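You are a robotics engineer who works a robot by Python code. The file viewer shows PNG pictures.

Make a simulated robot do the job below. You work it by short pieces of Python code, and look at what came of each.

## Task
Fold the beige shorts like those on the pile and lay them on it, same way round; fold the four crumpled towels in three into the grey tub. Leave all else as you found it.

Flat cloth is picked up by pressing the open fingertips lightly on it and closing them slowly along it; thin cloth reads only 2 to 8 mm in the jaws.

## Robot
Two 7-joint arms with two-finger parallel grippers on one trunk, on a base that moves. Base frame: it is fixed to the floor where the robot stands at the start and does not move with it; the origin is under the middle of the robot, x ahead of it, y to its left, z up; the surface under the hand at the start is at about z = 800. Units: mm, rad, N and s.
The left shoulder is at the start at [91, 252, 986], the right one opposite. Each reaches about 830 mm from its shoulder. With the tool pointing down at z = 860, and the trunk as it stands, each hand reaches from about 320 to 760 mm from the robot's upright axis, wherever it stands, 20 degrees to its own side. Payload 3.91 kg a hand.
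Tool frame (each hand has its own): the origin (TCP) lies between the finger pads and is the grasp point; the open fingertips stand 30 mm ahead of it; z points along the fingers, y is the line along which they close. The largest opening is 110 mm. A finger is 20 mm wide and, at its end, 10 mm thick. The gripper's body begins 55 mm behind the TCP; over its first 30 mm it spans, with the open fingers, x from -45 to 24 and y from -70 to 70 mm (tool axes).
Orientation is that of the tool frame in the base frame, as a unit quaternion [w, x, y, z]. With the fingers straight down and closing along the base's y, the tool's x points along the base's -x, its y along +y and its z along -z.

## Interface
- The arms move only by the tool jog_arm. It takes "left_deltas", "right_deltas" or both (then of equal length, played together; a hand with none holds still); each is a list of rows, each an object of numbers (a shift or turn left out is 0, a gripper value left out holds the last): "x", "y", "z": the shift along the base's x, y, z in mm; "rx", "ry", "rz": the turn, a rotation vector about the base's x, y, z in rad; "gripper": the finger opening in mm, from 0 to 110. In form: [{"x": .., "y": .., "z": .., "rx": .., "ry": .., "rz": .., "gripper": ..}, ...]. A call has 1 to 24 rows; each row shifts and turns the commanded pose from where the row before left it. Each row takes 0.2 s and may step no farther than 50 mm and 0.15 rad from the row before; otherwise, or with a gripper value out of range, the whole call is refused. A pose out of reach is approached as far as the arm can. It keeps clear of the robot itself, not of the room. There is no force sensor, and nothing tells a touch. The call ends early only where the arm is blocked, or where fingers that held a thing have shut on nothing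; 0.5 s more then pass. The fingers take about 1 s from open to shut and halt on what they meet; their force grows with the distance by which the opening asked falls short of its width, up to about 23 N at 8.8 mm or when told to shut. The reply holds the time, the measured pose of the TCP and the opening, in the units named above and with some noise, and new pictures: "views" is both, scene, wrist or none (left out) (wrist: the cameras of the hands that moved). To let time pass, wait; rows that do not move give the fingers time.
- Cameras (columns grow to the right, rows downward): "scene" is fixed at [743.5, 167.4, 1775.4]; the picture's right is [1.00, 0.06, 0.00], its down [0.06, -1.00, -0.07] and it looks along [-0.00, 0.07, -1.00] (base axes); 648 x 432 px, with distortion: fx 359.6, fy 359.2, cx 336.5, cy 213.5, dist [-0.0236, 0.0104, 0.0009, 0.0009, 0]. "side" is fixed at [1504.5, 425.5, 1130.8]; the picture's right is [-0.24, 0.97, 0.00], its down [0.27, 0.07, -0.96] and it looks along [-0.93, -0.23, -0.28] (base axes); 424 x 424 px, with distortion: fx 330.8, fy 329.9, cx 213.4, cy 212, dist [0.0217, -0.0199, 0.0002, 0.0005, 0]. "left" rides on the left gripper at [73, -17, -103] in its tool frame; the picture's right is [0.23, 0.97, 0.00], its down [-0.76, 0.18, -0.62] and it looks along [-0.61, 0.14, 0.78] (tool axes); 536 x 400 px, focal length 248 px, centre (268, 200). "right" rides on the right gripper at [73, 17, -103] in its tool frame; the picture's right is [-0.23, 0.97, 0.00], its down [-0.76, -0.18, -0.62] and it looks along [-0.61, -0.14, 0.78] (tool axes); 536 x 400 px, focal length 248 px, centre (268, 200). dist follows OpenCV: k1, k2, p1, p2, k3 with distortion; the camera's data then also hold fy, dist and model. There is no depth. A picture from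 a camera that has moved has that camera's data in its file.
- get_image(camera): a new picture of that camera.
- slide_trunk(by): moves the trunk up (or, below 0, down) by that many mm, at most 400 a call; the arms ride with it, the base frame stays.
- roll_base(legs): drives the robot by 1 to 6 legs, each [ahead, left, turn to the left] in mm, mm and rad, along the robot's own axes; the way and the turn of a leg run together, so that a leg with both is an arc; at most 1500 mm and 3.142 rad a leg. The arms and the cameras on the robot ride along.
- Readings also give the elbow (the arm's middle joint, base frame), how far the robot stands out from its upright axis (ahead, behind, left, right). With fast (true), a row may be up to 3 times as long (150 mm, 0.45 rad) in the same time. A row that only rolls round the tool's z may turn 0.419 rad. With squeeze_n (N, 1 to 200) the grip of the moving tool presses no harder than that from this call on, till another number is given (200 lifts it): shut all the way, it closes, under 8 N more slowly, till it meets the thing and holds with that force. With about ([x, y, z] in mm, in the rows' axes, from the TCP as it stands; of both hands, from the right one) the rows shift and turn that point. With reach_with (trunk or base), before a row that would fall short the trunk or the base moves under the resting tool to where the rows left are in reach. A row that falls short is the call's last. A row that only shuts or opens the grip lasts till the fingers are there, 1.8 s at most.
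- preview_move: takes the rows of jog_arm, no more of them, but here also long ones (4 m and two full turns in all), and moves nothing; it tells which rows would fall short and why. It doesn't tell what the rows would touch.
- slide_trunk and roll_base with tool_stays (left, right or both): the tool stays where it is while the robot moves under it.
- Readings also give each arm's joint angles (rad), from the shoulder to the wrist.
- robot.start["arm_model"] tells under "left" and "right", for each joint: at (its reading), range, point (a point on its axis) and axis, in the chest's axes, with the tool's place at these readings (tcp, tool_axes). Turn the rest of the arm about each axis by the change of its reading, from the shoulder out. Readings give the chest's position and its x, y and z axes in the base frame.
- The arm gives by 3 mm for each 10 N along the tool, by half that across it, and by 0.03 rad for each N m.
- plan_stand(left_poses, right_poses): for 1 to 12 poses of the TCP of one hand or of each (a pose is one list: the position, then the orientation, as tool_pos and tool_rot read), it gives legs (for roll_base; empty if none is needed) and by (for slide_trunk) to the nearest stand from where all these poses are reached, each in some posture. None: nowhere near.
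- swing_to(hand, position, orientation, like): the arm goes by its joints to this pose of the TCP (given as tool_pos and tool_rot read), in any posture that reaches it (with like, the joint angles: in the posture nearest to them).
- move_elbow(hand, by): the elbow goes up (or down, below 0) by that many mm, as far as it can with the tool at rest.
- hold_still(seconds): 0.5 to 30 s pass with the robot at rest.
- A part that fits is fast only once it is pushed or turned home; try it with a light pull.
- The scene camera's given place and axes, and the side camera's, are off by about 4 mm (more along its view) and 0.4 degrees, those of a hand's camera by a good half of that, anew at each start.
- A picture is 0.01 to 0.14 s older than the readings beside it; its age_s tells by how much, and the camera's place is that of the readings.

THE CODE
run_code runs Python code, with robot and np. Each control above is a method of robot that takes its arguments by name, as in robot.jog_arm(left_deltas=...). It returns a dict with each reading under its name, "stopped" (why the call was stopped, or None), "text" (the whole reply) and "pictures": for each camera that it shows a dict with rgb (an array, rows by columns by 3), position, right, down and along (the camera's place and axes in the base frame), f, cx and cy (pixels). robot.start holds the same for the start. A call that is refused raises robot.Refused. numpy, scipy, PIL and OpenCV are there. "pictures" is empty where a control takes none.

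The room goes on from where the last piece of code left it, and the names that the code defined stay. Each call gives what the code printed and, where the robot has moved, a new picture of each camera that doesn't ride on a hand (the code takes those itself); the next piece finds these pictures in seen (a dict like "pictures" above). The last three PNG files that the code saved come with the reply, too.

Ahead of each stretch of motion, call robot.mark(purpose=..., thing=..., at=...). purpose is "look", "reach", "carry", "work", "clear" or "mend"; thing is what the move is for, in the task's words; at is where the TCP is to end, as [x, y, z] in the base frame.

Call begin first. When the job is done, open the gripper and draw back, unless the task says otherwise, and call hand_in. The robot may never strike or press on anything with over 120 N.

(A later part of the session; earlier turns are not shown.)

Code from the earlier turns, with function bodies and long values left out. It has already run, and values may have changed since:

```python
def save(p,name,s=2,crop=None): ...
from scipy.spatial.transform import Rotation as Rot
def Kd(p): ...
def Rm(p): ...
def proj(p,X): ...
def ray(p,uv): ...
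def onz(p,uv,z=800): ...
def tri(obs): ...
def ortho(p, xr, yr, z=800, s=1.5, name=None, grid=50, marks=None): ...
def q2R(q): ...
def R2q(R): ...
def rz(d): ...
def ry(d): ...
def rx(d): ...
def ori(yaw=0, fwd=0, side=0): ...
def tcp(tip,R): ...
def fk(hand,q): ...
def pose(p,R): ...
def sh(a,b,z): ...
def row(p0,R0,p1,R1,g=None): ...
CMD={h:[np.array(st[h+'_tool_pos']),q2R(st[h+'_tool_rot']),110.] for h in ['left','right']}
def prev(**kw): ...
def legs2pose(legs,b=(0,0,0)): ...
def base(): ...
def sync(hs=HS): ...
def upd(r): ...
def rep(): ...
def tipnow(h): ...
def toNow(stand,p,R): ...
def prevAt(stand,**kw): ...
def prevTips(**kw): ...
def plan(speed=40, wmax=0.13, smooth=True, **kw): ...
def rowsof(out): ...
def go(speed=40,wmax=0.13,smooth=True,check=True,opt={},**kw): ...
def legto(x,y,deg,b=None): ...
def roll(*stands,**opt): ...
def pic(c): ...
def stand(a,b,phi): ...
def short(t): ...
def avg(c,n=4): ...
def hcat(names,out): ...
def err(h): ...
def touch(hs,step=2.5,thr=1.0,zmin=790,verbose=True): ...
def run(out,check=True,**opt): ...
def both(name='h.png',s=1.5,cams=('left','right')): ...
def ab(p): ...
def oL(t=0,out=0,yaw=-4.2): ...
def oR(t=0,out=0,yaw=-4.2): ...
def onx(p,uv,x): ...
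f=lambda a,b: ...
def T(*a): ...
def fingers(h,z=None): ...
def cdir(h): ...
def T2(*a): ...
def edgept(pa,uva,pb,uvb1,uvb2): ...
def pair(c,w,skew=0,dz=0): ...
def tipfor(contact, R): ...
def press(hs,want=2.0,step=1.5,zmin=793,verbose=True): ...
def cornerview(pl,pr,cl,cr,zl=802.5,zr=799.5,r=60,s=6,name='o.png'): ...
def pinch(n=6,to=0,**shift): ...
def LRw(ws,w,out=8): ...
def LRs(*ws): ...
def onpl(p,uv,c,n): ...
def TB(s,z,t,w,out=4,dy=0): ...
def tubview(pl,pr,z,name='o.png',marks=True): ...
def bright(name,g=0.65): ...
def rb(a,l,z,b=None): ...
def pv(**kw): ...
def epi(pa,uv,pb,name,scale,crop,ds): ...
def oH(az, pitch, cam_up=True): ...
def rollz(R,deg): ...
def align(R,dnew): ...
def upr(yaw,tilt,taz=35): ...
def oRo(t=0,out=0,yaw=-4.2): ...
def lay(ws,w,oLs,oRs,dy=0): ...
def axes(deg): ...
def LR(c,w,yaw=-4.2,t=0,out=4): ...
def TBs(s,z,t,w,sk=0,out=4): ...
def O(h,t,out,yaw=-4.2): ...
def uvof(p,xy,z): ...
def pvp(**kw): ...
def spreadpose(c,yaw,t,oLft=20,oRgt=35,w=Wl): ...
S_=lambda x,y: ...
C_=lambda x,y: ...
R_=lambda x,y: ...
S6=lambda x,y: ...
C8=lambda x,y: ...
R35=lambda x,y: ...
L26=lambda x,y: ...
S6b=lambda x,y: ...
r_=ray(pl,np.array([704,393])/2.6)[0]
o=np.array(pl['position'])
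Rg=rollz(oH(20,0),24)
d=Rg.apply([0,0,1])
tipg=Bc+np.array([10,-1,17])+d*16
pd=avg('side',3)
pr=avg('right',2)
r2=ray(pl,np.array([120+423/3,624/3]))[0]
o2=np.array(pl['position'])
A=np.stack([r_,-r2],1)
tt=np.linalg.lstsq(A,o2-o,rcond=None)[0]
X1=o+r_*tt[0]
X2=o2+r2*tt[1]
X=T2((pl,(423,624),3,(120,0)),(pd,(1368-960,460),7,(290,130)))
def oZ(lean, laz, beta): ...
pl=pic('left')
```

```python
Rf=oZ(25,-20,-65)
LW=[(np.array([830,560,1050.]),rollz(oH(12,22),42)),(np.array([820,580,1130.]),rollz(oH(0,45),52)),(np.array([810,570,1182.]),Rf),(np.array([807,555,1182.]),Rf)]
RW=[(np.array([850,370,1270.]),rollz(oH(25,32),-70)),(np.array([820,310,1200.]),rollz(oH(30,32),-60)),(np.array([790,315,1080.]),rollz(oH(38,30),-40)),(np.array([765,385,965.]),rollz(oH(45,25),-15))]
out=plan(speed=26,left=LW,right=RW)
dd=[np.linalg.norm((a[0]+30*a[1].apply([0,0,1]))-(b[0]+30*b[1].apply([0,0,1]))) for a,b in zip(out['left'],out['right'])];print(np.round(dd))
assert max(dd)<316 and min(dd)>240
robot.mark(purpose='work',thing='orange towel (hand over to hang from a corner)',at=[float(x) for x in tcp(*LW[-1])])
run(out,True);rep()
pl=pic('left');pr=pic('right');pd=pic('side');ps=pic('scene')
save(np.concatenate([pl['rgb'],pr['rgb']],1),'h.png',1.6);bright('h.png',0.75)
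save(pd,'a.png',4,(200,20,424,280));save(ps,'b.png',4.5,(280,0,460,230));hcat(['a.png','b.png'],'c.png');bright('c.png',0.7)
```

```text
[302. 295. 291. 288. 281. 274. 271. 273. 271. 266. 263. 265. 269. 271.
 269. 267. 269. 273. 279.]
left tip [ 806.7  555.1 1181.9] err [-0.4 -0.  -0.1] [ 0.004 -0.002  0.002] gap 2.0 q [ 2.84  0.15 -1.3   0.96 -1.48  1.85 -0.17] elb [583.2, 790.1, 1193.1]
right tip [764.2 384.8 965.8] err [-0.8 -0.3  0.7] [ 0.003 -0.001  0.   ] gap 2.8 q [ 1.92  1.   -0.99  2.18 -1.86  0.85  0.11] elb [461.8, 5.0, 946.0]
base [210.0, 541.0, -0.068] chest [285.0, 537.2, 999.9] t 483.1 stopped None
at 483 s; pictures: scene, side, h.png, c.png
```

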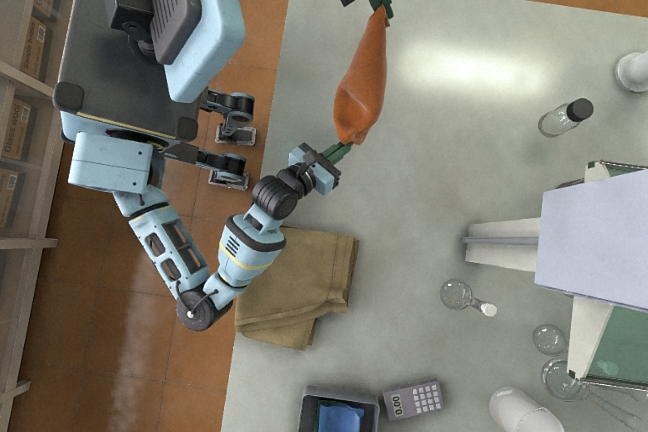

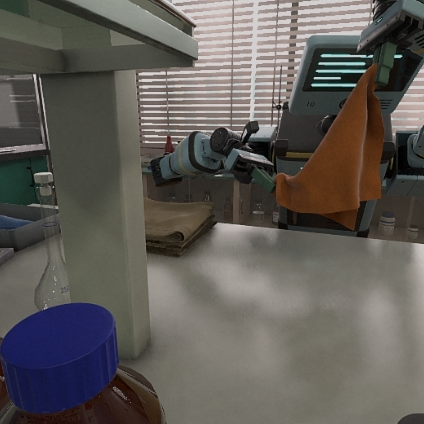

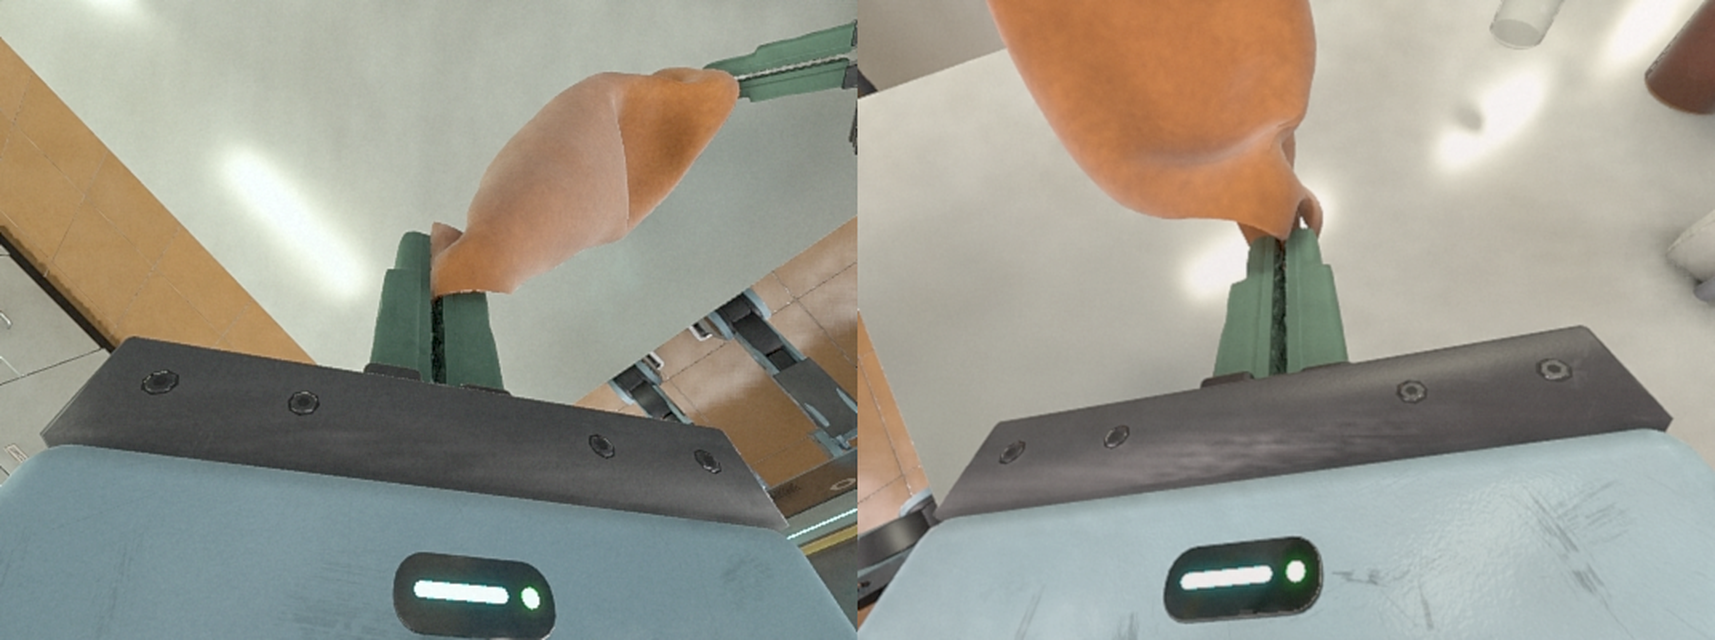

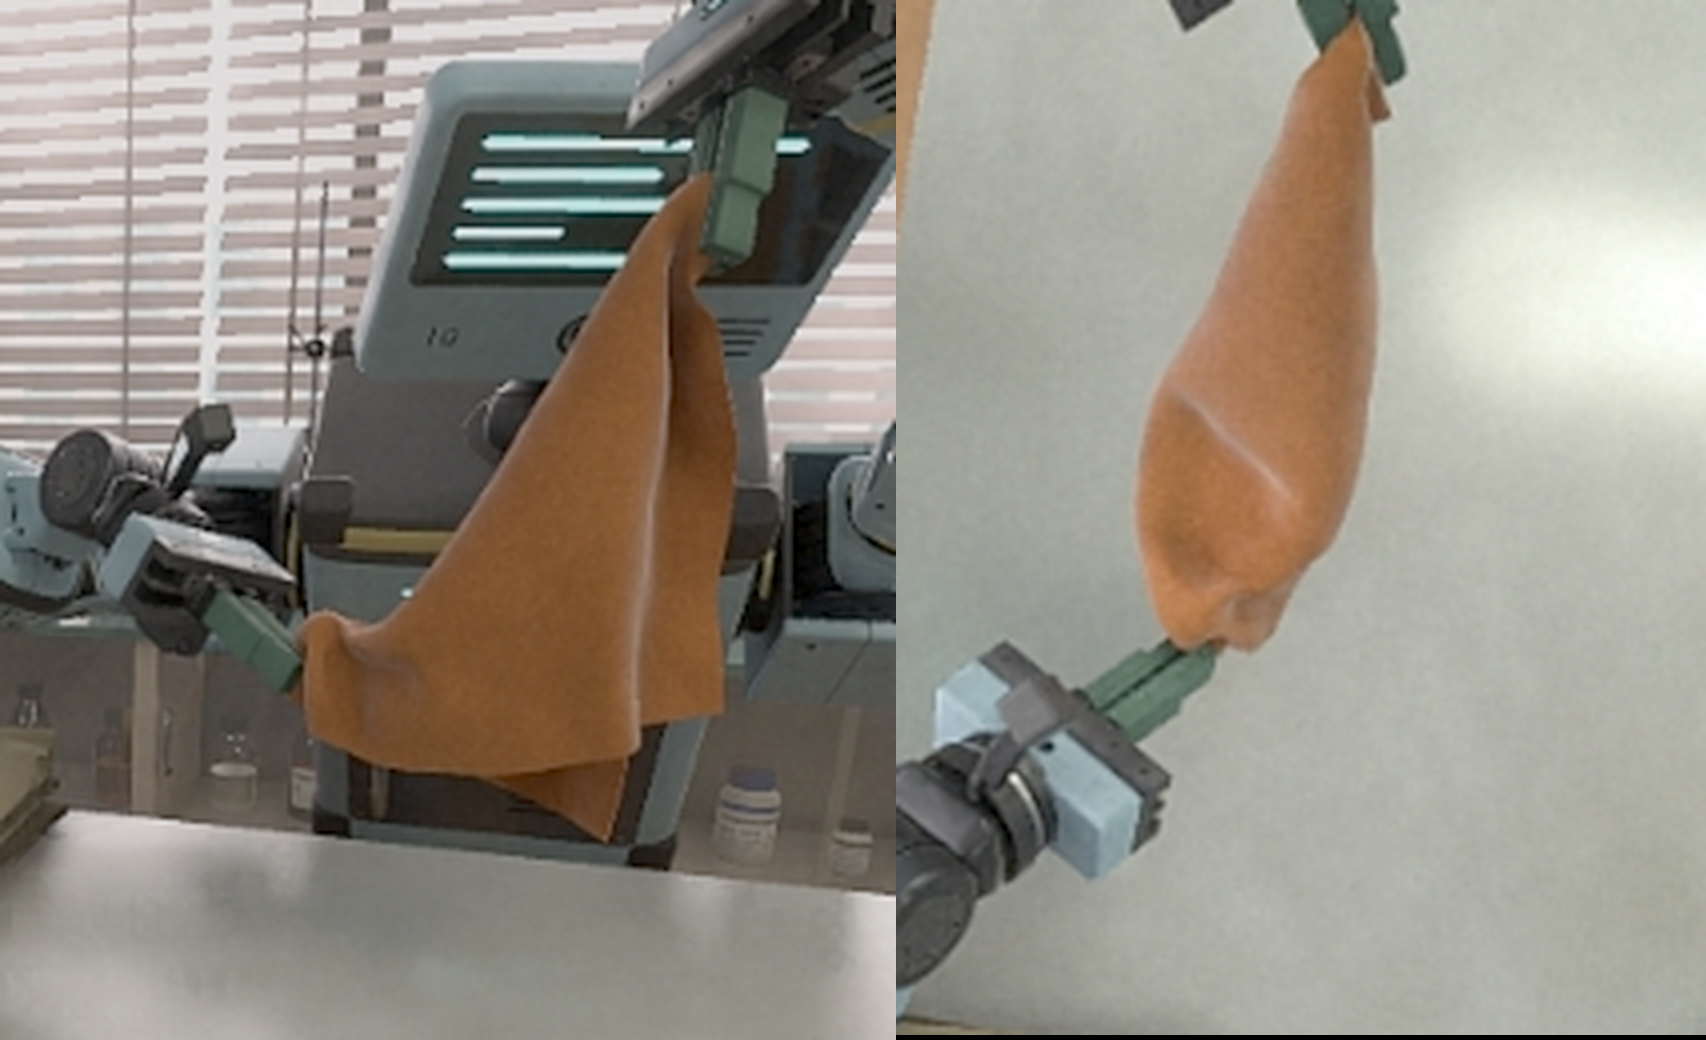

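```python
Rr=CMD['right'][1];t0=tipnow('right');dR=Rr.apply([0,0,1])
t1=np.array([738,355,990.]);R1=oH(45,25)
robot.mark(purpose='clear',thing='orange towel (right hand lets go of the edge)',at=[float(x) for x in tcp(t1,R1)])
p,R,g=CMD['right']
run({'right':[(p,R,14),(p,R,28),(p-dR*4,R,38)]},False)
go(right=[(t1,R1,40)],speed=20);rep()
upd(robot.hold_still(seconds=1.0))
pl=pic('left');pr=pic('right');pd=pic('side');ps=pic('scene')
save(np.concatenate([pl['rgb'],pr['rgb']],1),'h.png',1.6);bright('h.png',0.75)
save(pd,'a.png',4,(200,20,424,290));save(ps,'b.png',4.5,(280,0,460,230));hcat(['a.png','b.png'],'c.png');bright('c.png',0.7)
```

```text
left tip [ 807.   555.3 1181.6] err [-0.1  0.2 -0.4] [ 0.004 -0.002  0.002] gap 2.0 q [ 2.84  0.15 -1.3   0.96 -1.48  1.85 -0.17] elb [583.2, 790.1, 1193.1]
right tip [737.3 354.8 990.1] err [-0.6 -0.3  0.1] [0.    0.002 0.004] gap 40.8 q [ 1.94  1.12 -0.93  2.23 -1.71  0.86  0.31] elb [428.1, -15.0, 962.0]
base [210.0, 541.0, -0.068] chest [285.2, 537.3, 1000.1] t 485.9 stopped None
at 487 s; pictures: scene, side, h.png, c.png
```

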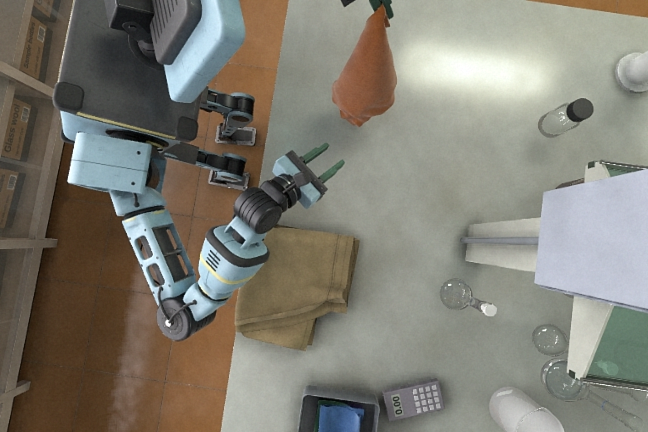

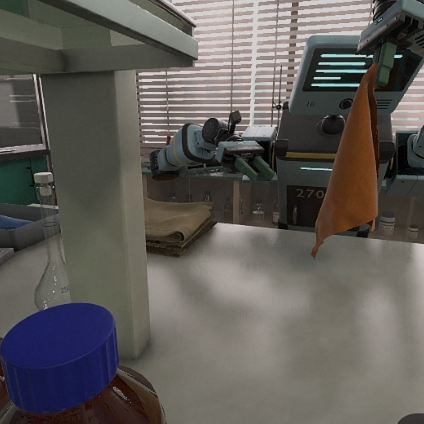

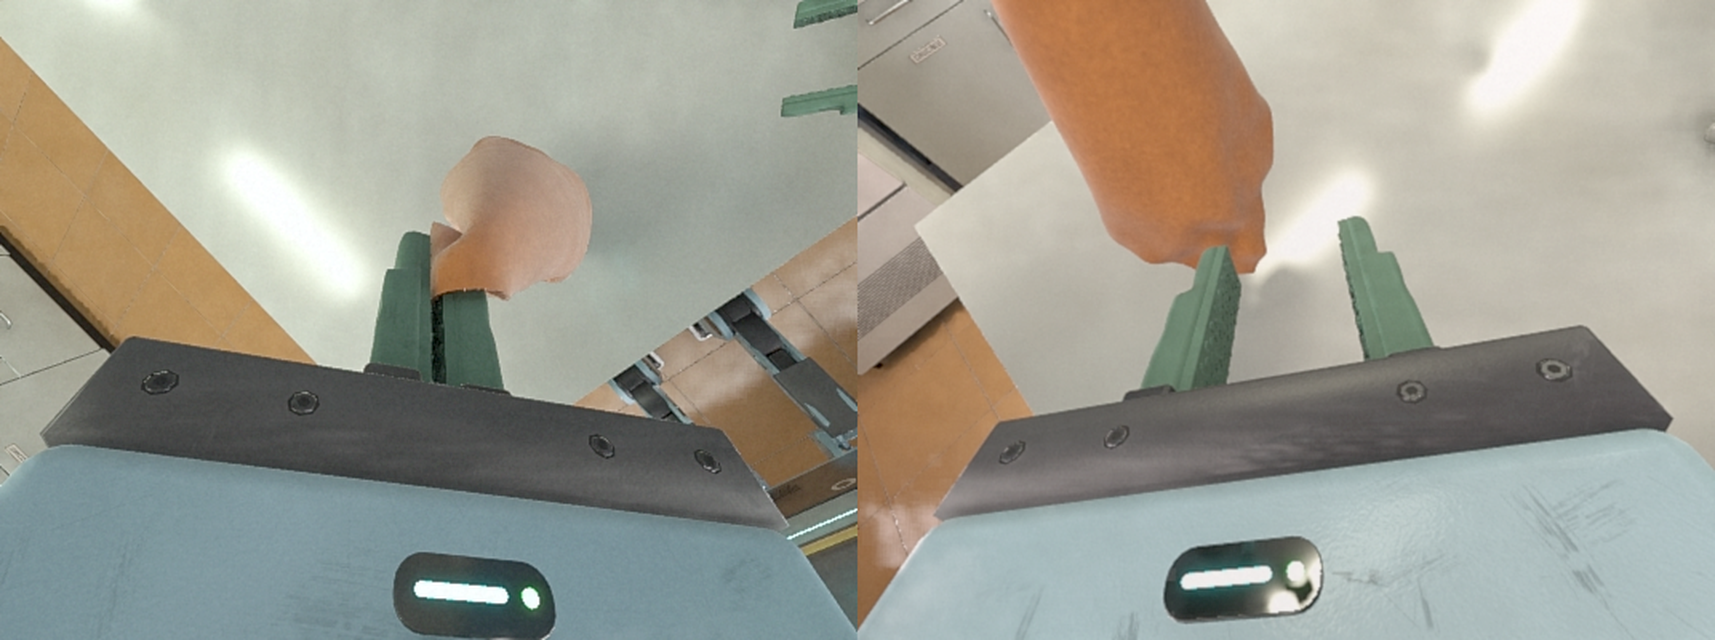

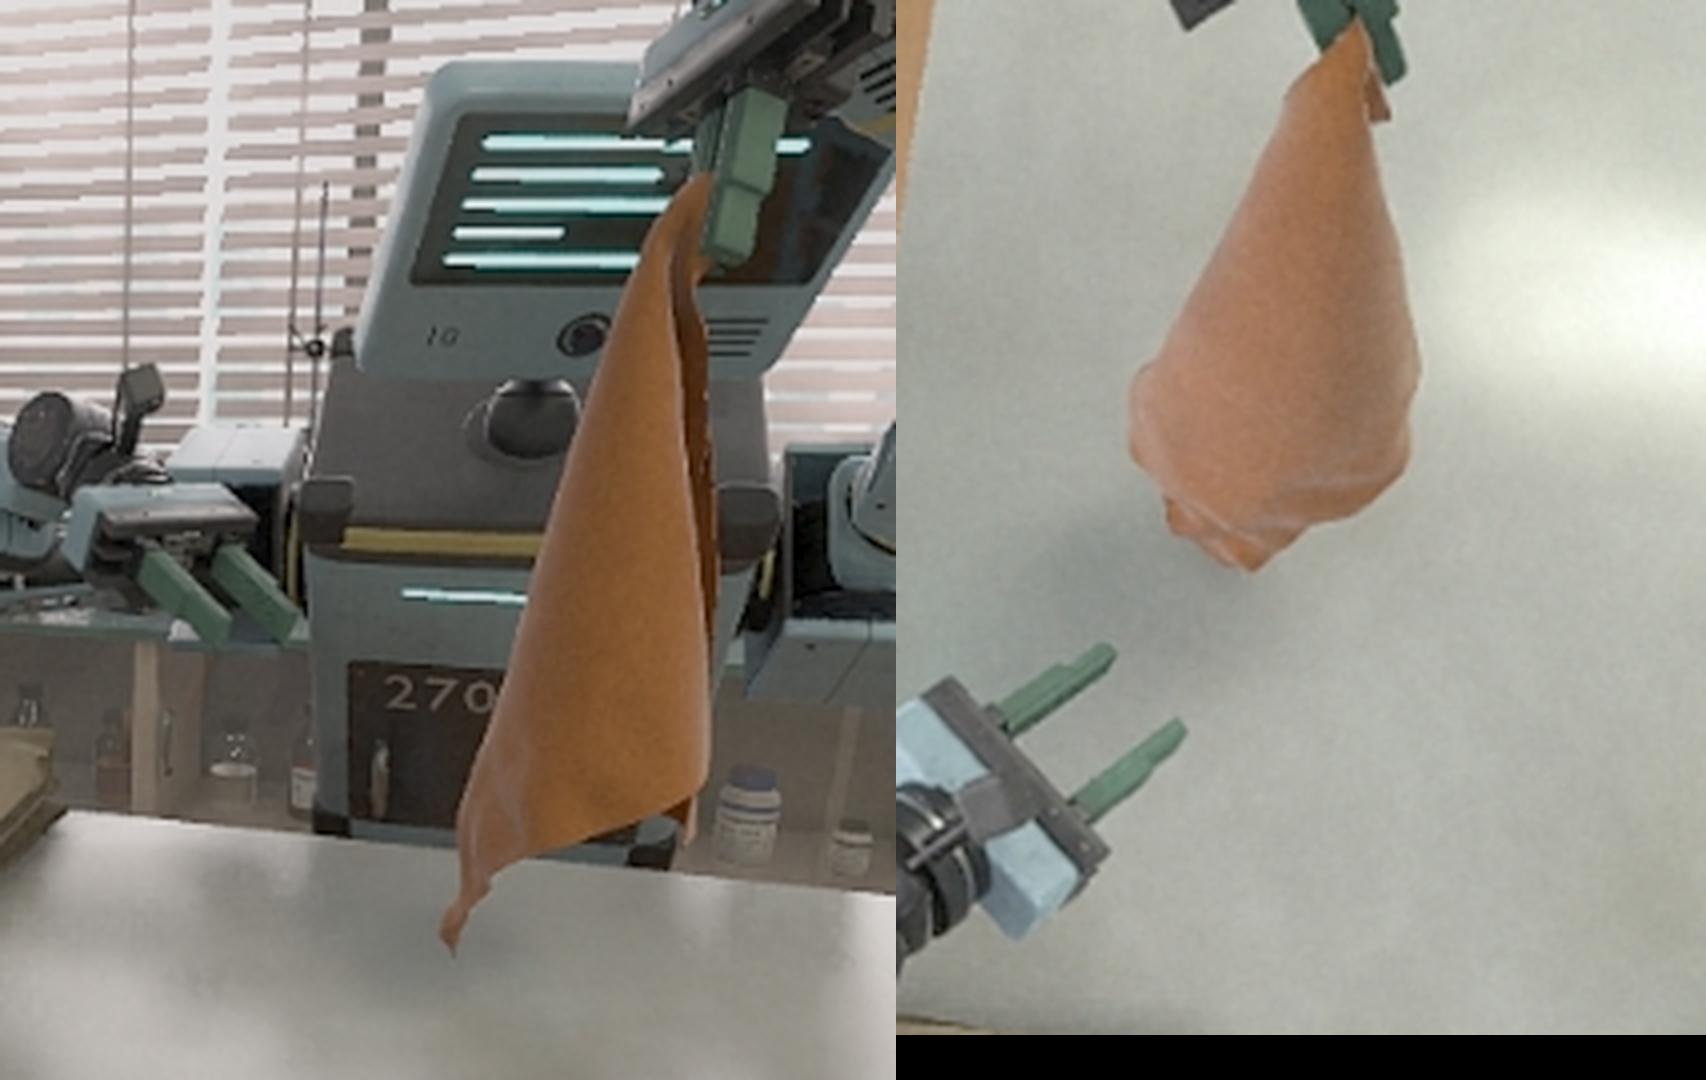

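```python
pl=avg('left',2);pr=avg('right',2);pd=avg('side',4);ps=avg('scene',4)
save(pd,'a.png',6,(290,50,410,275));save(ps,'b.png',8,(310,0,420,140));hcat(['a.png','b.png'],'c.png');bright('c.png',0.6)
for beta in (-245,-215,-185,-155,25,55,85,115):
    ws=[(np.array([807,555,1182.]),oZ(22,-30,b)) for b in np.linspace(-65,beta,5)[1:]]
    print(beta,pv(left=ws))
print([ (j['range']) for j in robot.start['arm_model']['left'].get('joints',[])] if isinstance(robot.start['arm_model']['left'],dict) else robot.start['arm_model']['left'])
```

```text
-245 (25, 'left hand would fall short: row 22, 23, 24 (row 22: joint 7 at its end (1 is at the shoulder); short by 0.0 mm and 0.105 rad; another posture of the arm reaches the last pose; with reach_with the robot looks for a place from which the rows are in reach)')
-215 (21, 'every row is in reach')
-185 (17, 'every row is in reach')
-155 (13, 'every row is in reach')
25 (13, 'every row is in reach')
55 (17, 'every row is in reach')
85 (21, 'every row is in reach')
115 (25, 'every row is in reach')
[]
at 489 s; pictures: scene, side, c.png
```

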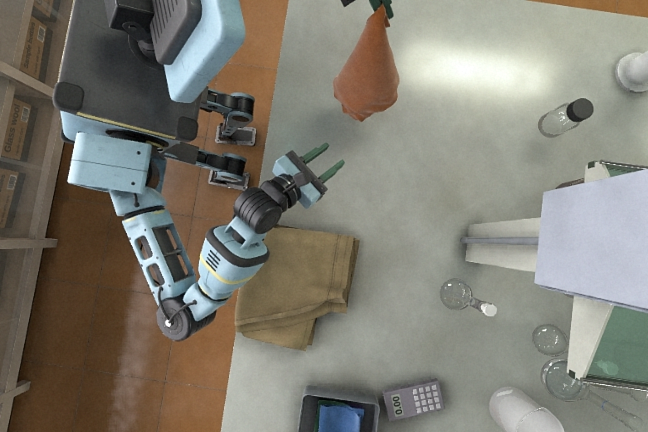

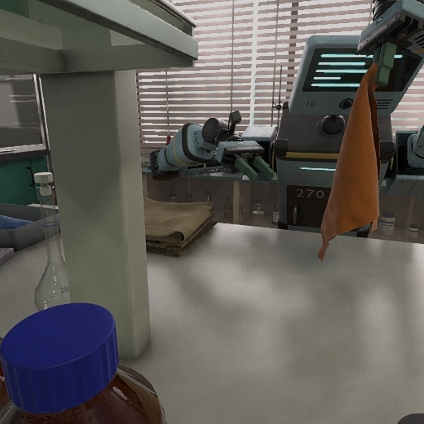

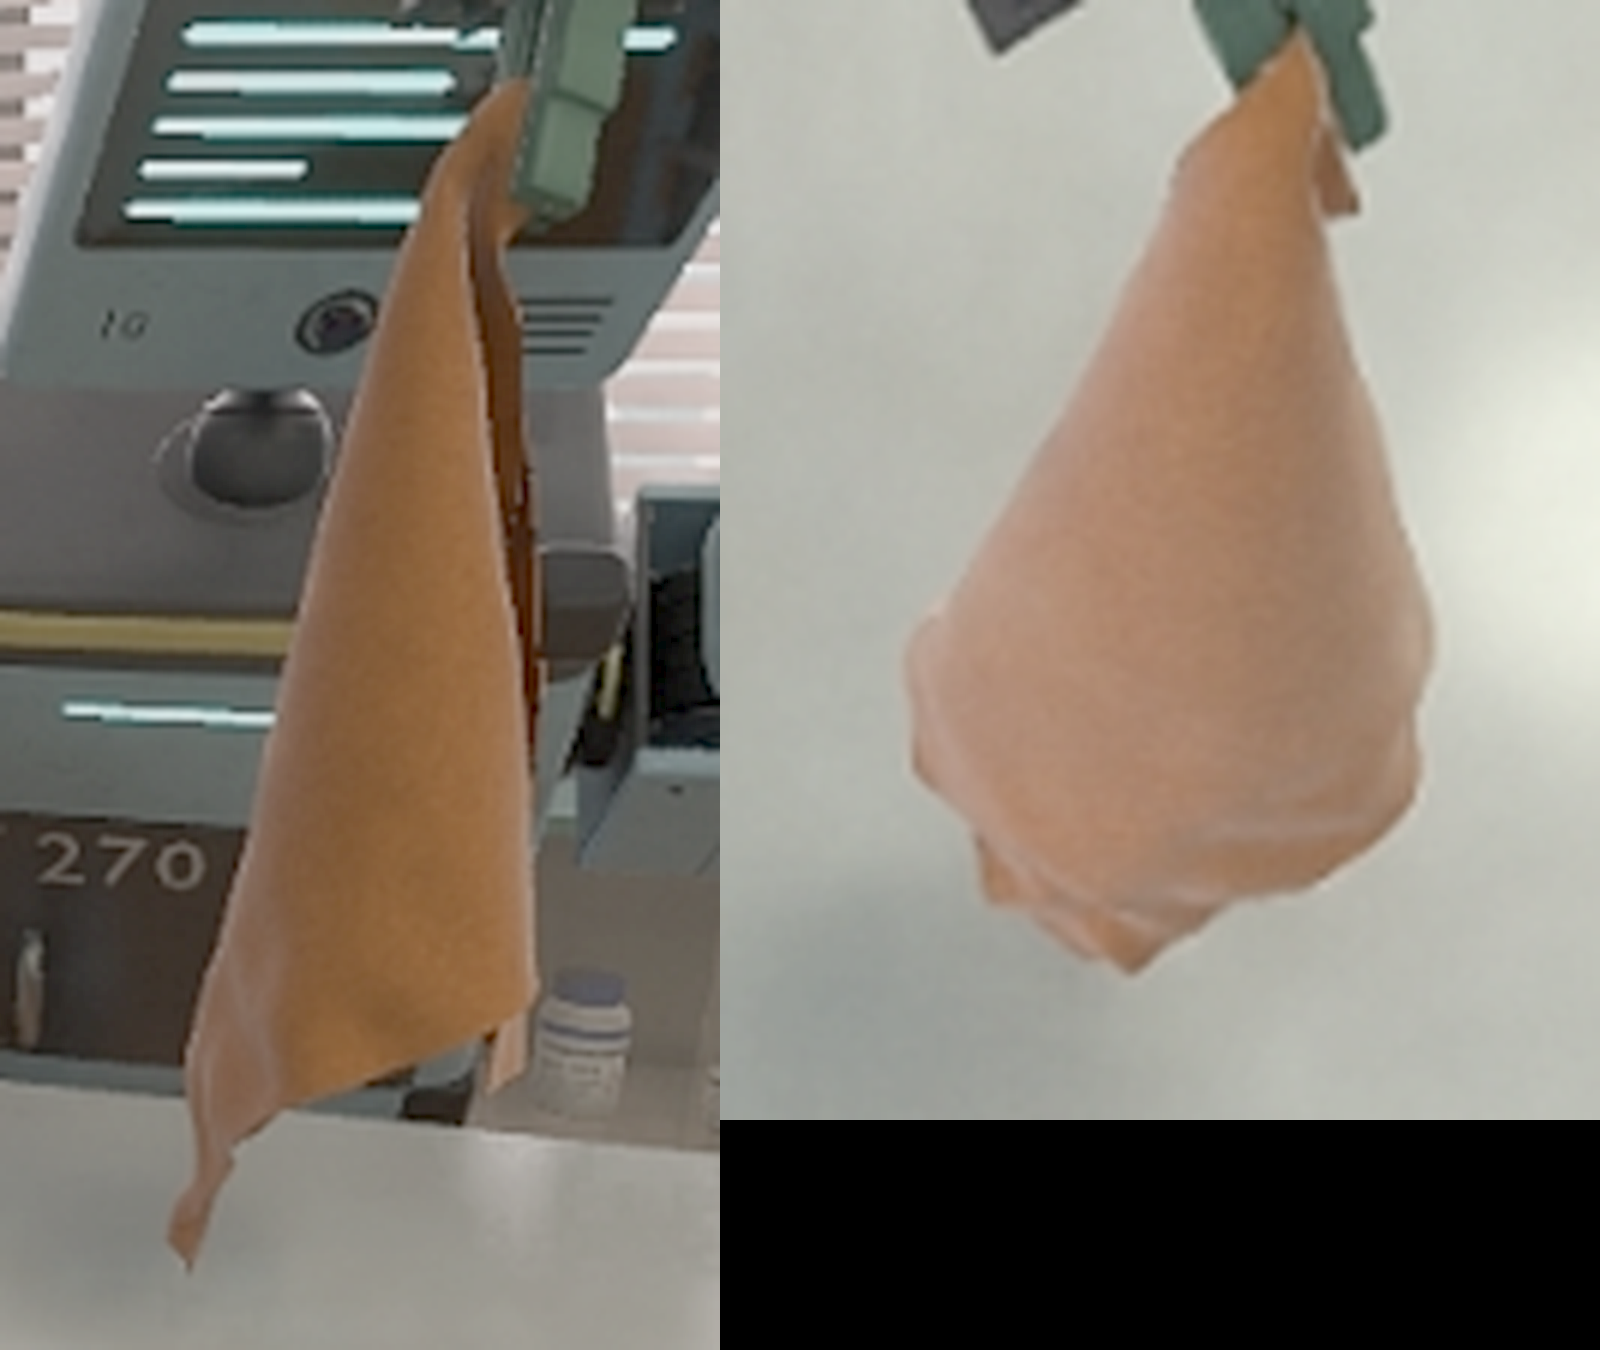

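```python
print('bottom',T2((pd,(188,1272),6,(290,50)),(ps,(1133-720,975),8,(310,0))))
print('far lobe',T2((pd,(535,990),6,(290,50)),(ps,(1435-720,630),8,(310,0))))
for z,lean in ((1182,17),(1170,12),(1160,8)):
    ws=[(np.array([807,555,1182+(z-1182)*f]),oZ(25+(lean-25)*min(1,2*f),-20-30*min(1,2*f),-65-140*f)) for f in (0.25,0.5,0.75,1)]
    print(z,lean,pv(left=ws))
```

```text
bottom (array([791.3, 490.8, 818.8]), [(-2.2, 0.4), (0.1, -1.8)])
far lobe (array([869.8, 566.4, 952.6]), [(-7.9, 2.4), (1.3, -6.0)])
1182 17 (19, 'every row is in reach')
1170 12 (19, 'every row is in reach')
1160 8 (19, 'left hand would fall short: row 9 (row 9: joint 1, 6 at its end (1 is at the shoulder); short by 2.0 mm and 0.07 rad; another posture of the arm reaches the last pose; with reach_with the robot looks for a place from which the rows are in reach)')
at 489 s; pictures: scene, side
```

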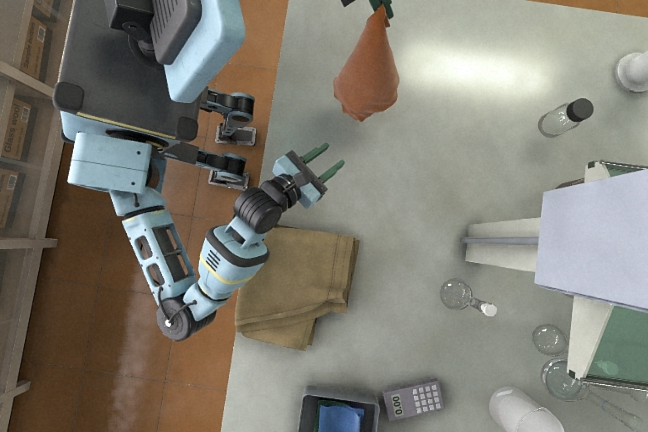

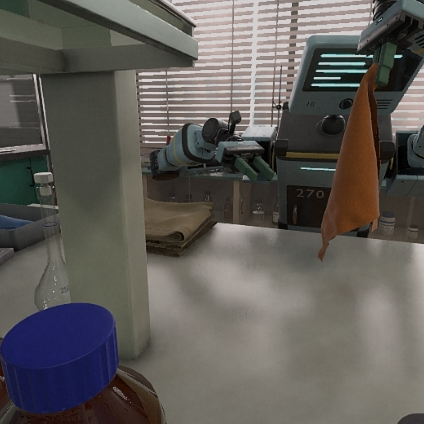

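```python
ws=[(np.array([807,555,1182.]),oZ(25+(17-25)*min(1,2*f),-20-30*min(1,2*f),-65-140*f)) for f in (0.25,0.5,0.75,1)]
robot.mark(purpose='work',thing='orange towel (turn a side corner to the right hand)',at=[float(x) for x in tcp(*ws[-1])])
go(left=ws);rep()
upd(robot.hold_still(seconds=1.5))
def look4():
    global pl,pr,pd,ps
    pl=pic('left');pr=pic('right');pd=pic('side');ps=pic('scene')
    save(np.concatenate([pl['rgb'],pr['rgb']],1),'h.png',1.6);bright('h.png',0.75)
    save(pd,'a.png',5,(284,50,424,290));save(ps,'b.png',7,(300,0,430,170));hcat(['a.png','b.png'],'c.png');bright('c.png',0.65)
look4()
```

```text
left tip [ 806.3  555.3 1181.7] err [-0.8  0.4 -0.3] [-0.    -0.004 -0.004] gap 2.0 q [ 2.82  0.03 -1.2   0.61 -1.45  1.98 -2.77] elb [583.0, 751.1, 1190.1]
right tip [737.2 355.  990. ] err [-0.7 -0.1  0.1] [-0.002  0.001  0.005] gap 40.8 q [ 1.94  1.12 -0.93  2.23 -1.71  0.86  0.31] elb [429.0, -14.9, 961.9]
base [210.0, 541.0, -0.068] chest [285.0, 537.3, 1000.1] t 493.1 stopped None
at 495 s; pictures: scene, side, h.png, c.png
```

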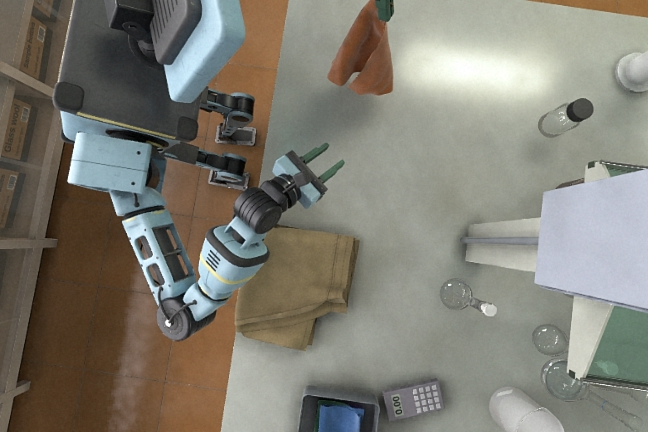

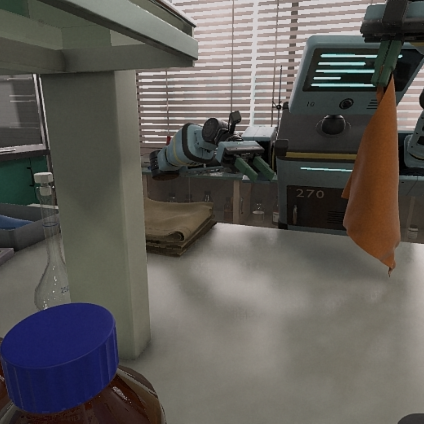

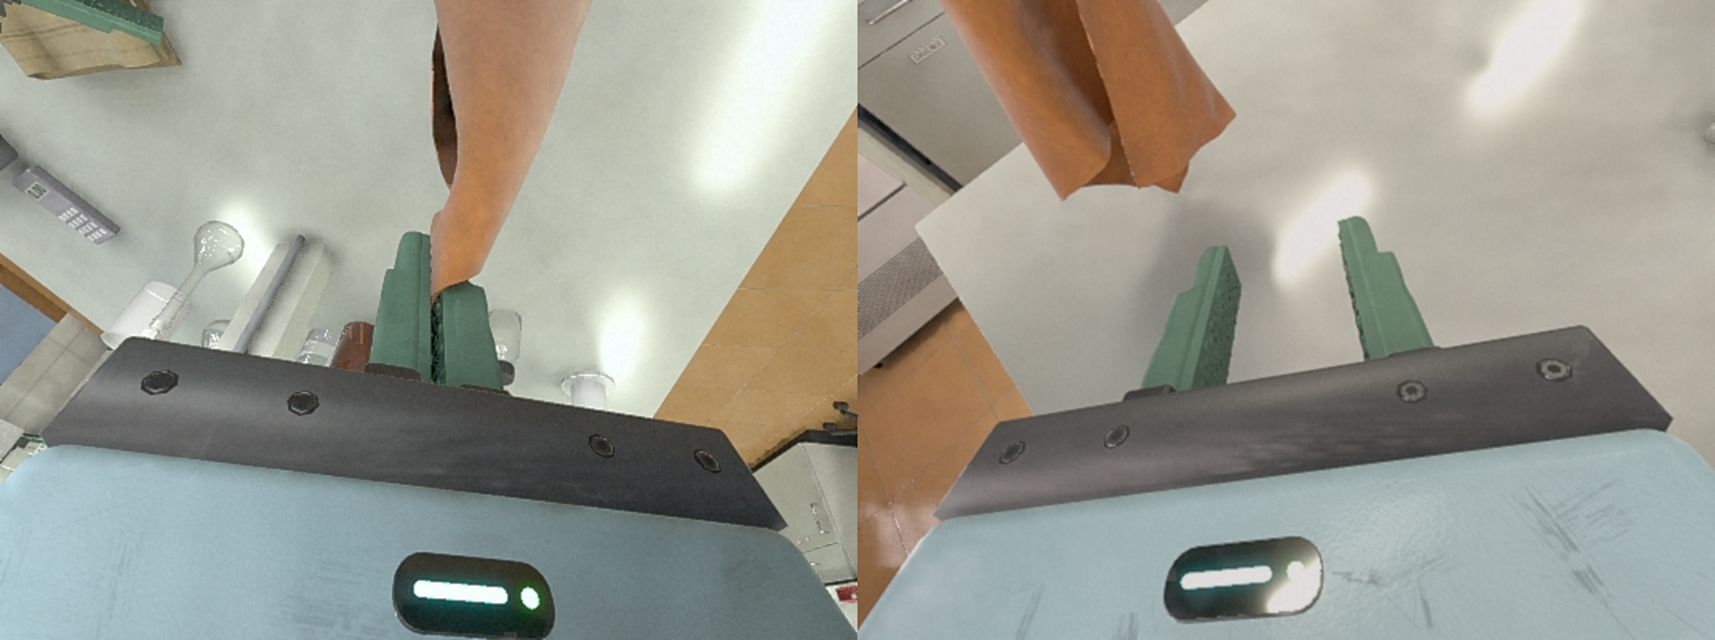

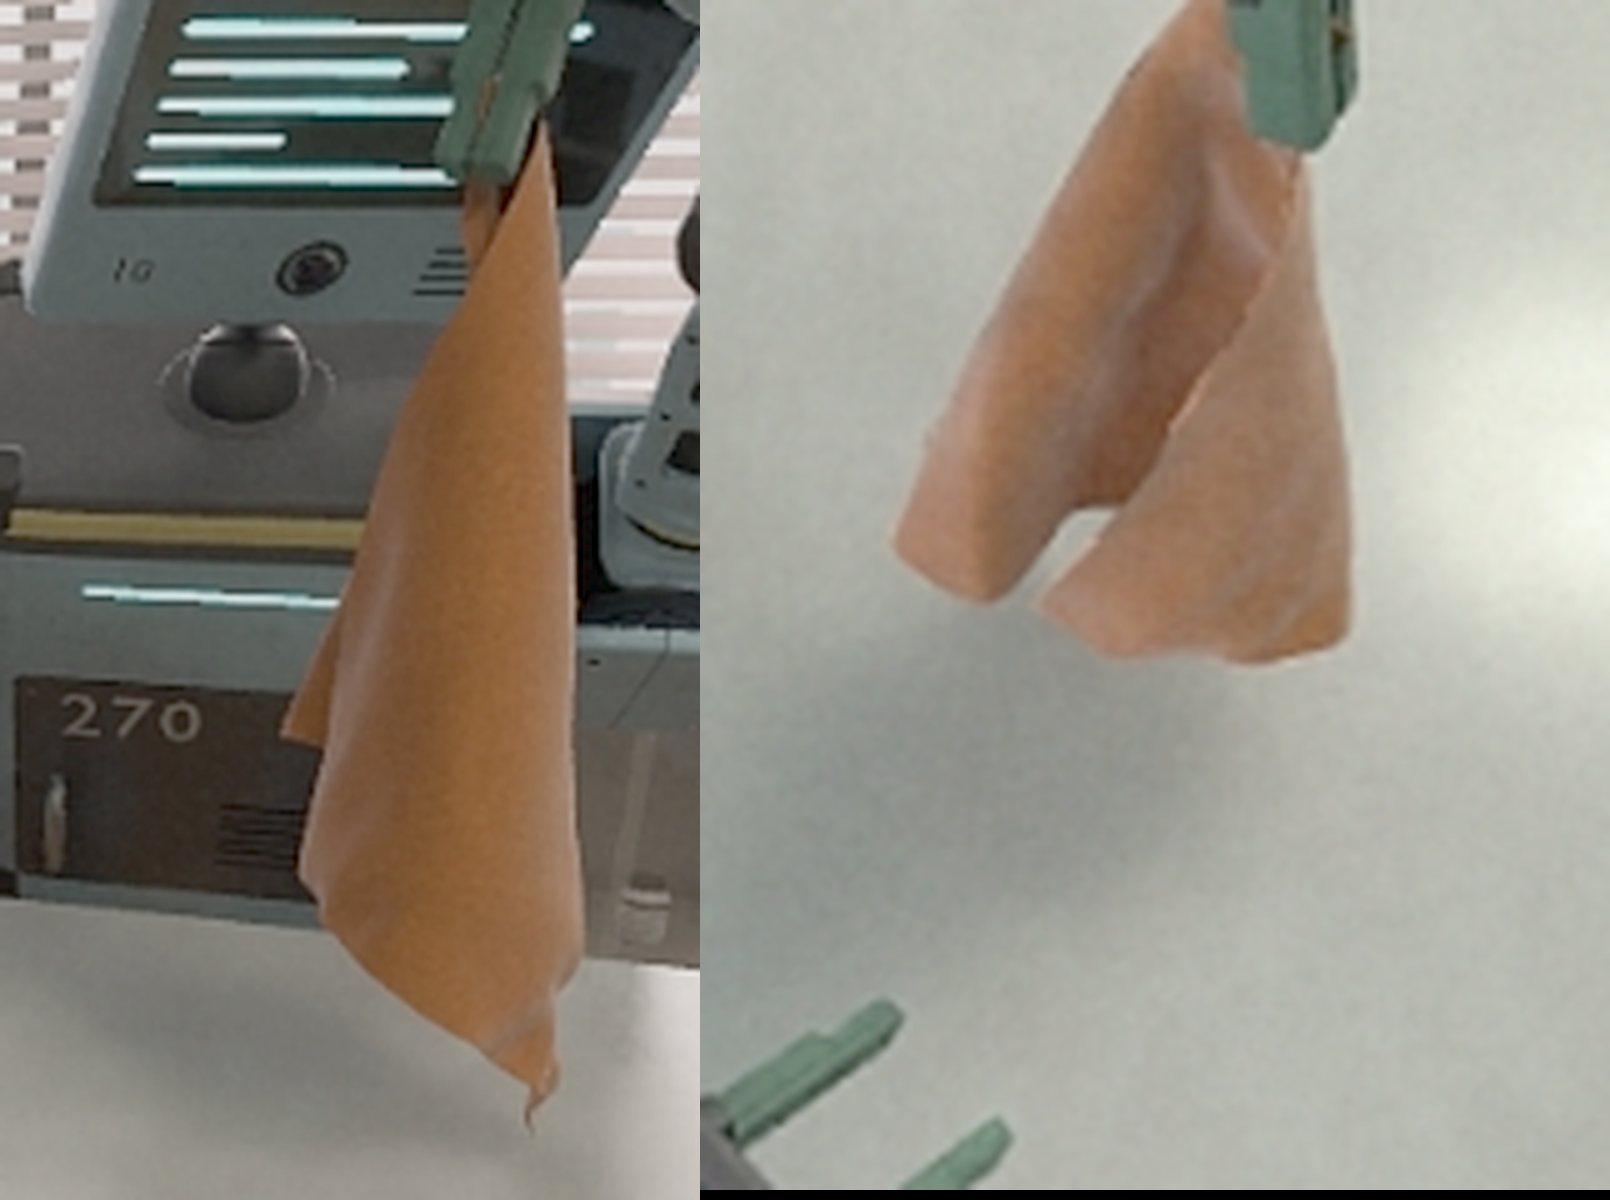

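```python
pr=avg('right',3);pd=avg('side',4);ps=avg('scene',4)
save(pr,'h.png',6,(40,0,270,150));bright('h.png',0.7)
save(pd,'a.png',7,(320,150,424,290));save(ps,'b.png',10,(320,10,405,108));hcat(['a.png','b.png'],'c.png');bright('c.png',0.65)
```

```text
at 497 s; pictures: h.png, c.png
```

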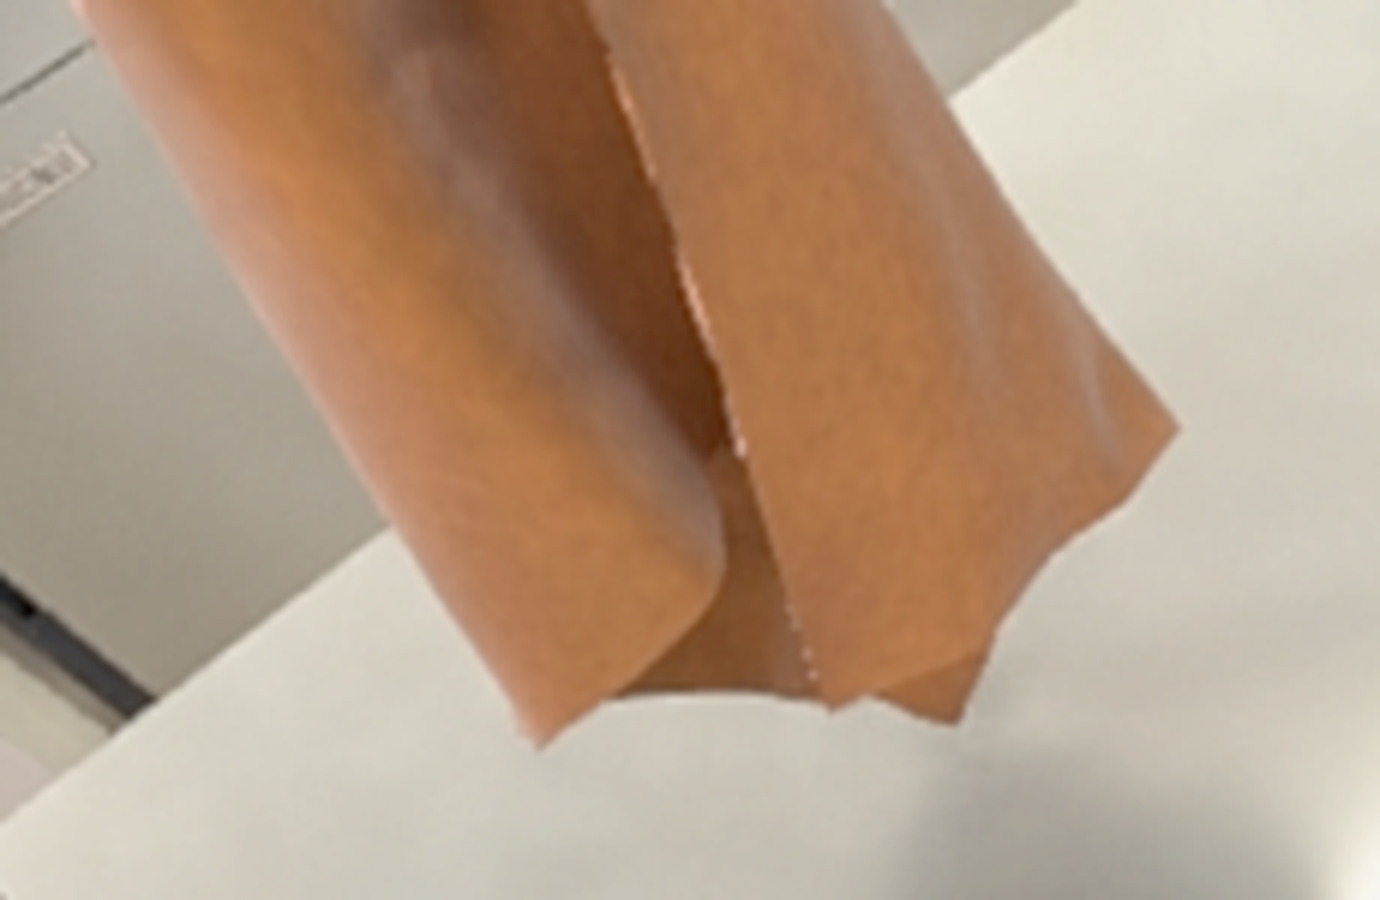

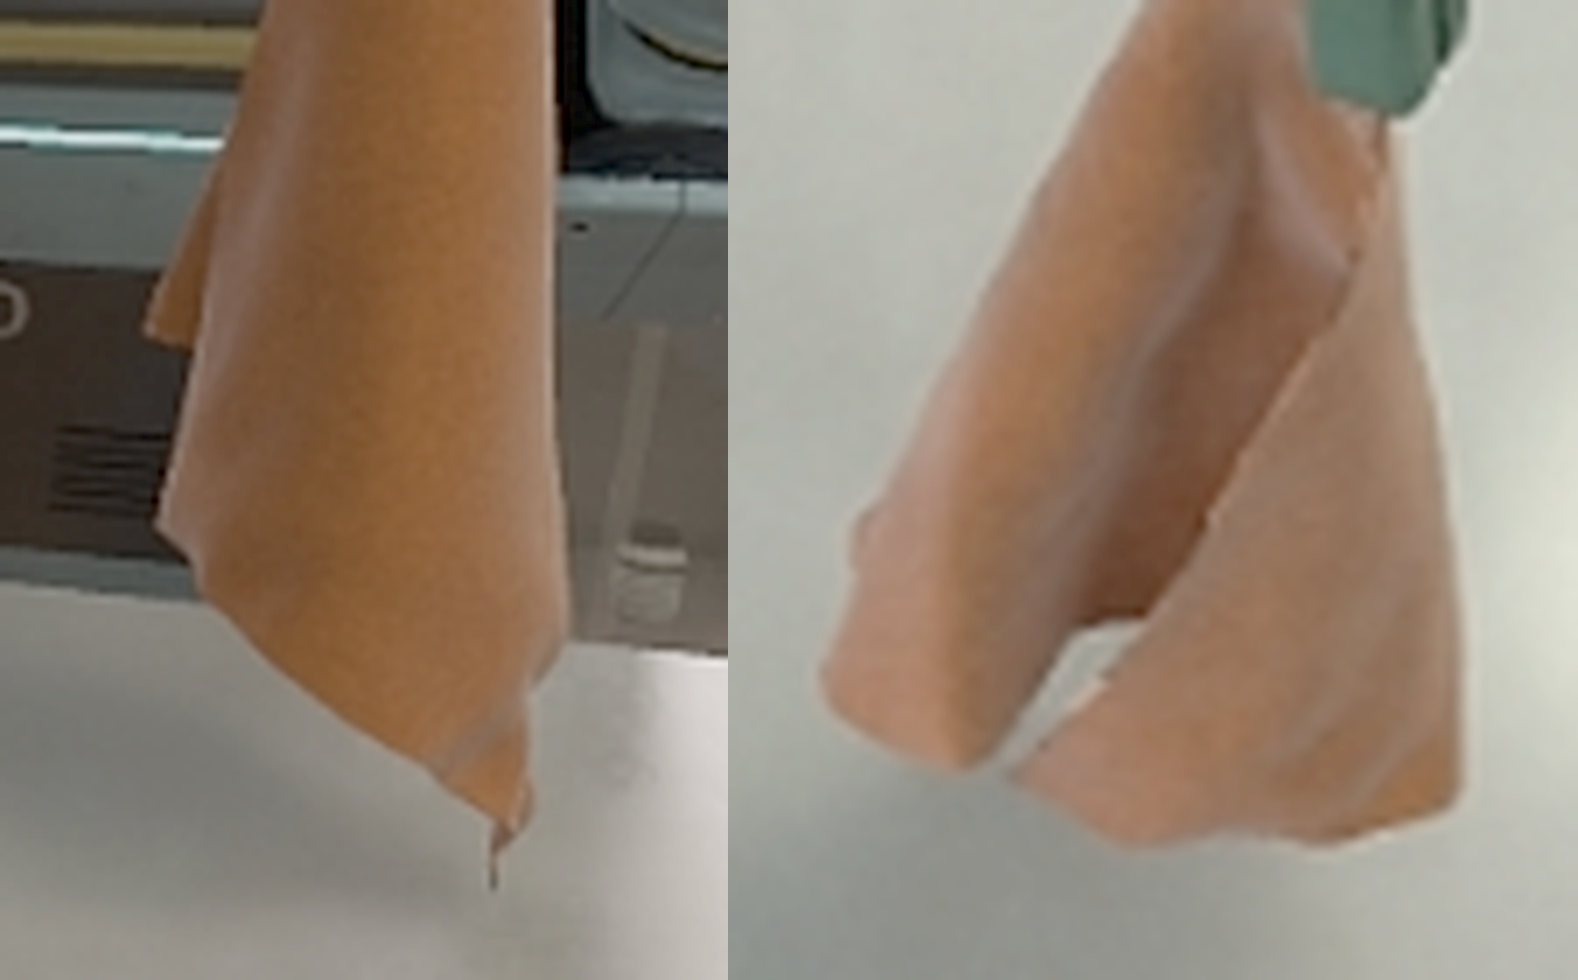

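```python
R6=lambda x,y:(pr,(x,y),6,(40,0));C10=lambda x,y:(ps,(x-728,y),10,(320,10));S7=lambda x,y:(pd,(x,y),7,(320,150))
tl=tipnow('left')
for nm,obs in dict(corner=(R6(833,713),C10(1008,780)),hem1=(R6(995,640),C10(1140,850)),hem2=(R6(1180,428),C10(1460,800)),hem2s=(R6(1180,428),S7(205,590)),near=(R6(540,750),C10(820,680)),near2=(R6(722,570),C10(960,770)),near3=(S7(145,333),C10(960,770)),bottom=(R6(960,727),S7(492,888)),edge=(R6(742,452),C10(1100,680)),edge2=(R6(612,52),C10(1205,515))).items():
    X,e=T2(*obs);print(nm,X,e,round(np.linalg.norm(X-tl)))
```

```text
corner [752.7 534.7 915.2] [(-4.0, 1.5), (1.8, 1.0)] 273
hem1 [785.3 519.4 913.6] [(-3.6, 0.9), (1.4, 1.1)] 272
hem2 [863.9 544.6 897.9] [(-2.1, 0.3), (0.8, 0.9)] 290
hem2s [857.1 532.5 909.9] [(-2.0, -1.9), (-1.3, 1.1)] 278
near [707.  545.9 942.1] [(-4.7, 2.6), (2.2, 0.7)] 260
near2 [743.4 513.7 966. ] [(-7.4, 2.7), (2.9, 1.5)] 229
near3 [736.6 525.1 955.3] [(-1.5, 0.5), (0.1, -1.5)] 239
bottom [812.4 628.6 809.6] [(-1.2, -1.0), (-1.0, 0.8)] 380
edge [771.  541.7 959.9] [(-3.2, 1.1), (1.3, 0.7)] 225
edge2 [ 792.1  556.6 1010.1] [(-6.0, 1.6), (2.2, 1.4)] 173
at 497 s; pictures: none, as the robot has not moved
```

```python
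Fc=np.array([753,535,915.])
for az,pt in ((15,5),(25,5),(15,10)):
    Rg=oH(az,pt);d=Rg.apply([0,0,1]);tipg=Fc+[4,-5,10]+d*22
    print(az,pt,tipg,pv(right=[(np.array([712,440,950.]),oH(32,14),44),(tipg-d*85,Rg,44),(tipg,Rg,44)]))
print(robot.start['arm_model']['right'] if len(str(robot.start['arm_model']['right']))<1500 else str(robot.start['arm_model']['right'])[:1500])
```

```text
15 5 [778.16950411 535.67235153 923.08257366] (8, 'right hand would fall short: row 3, 4, 5 (row 3: joint 4 at its end (1 is at the shoulder); short by 12.0 mm and 0.035 rad; another posture of the arm reaches the last pose; with reach_with the robot looks for a place from which the rows are in reach)')
25 5 [776.86289827 539.26222158 923.08257366] (7, 'right hand would fall short: row 3, 4, 6, 7 (row 3: joint 4 at its end (1 is at the shoulder); short by 13.0 mm and 0.035 rad; another posture of the arm reaches the last pose; with reach_with the robot looks for a place from which the rows are in reach)')
15 10 [777.92752734 535.60751405 921.17974009] (8, 'right hand would fall short: row 3, 4, 5 (row 3: joint 4 at its end (1 is at the shoulder); short by 10.0 mm and 0.035 rad; another posture of the arm reaches the last pose; with reach_with the robot looks for a place from which the rows are in reach)')
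{'at': [2.53282, 0.44279, -1.53048, 1.68896, -1.25437, 1.71199, -1.85912], 'range': [[-1.15192, 2.96706], [-0.40143, 2.56563], [-2.56563, 2.56563], [0.03491, 2.51327], [-2.86234, 2.86234], [-2.00713, 2.00713], [-3.00197, 3.00197]], 'point': [[20.0, -182.0, 0.0], [20.0, -252.0, 0.0], [71.6, -294.8, 74.0], [198.3, -367.5, 257.9], [229.1, -284.0, 309.3], [260.4, -86.2, 368.7], [293.0, -86.2, 324.4]], 'axis': [[0.0, -1.0, 0.0], [0.8203, 0.0, -0.5719], [0.5167, -0.4285, 0.7412], [-0.8296, -0.0365, 0.5572], [0.1494, 0.947, 0.2844], [-0.7695, 0.292, -0.568], [0.5938, -0.0007, -0.8046]], 'slides': [False, False, False, False, False, False, False], 'tcp': [373.2, -86.3, 215.8], 'tool_axes': [[-0.8046, 0.008, -0.5937], [0.0068, 1.0, 0.0042], [0.5938, -0.0007, -0.8046]]}
at 497 s; pictures: scene, side
```

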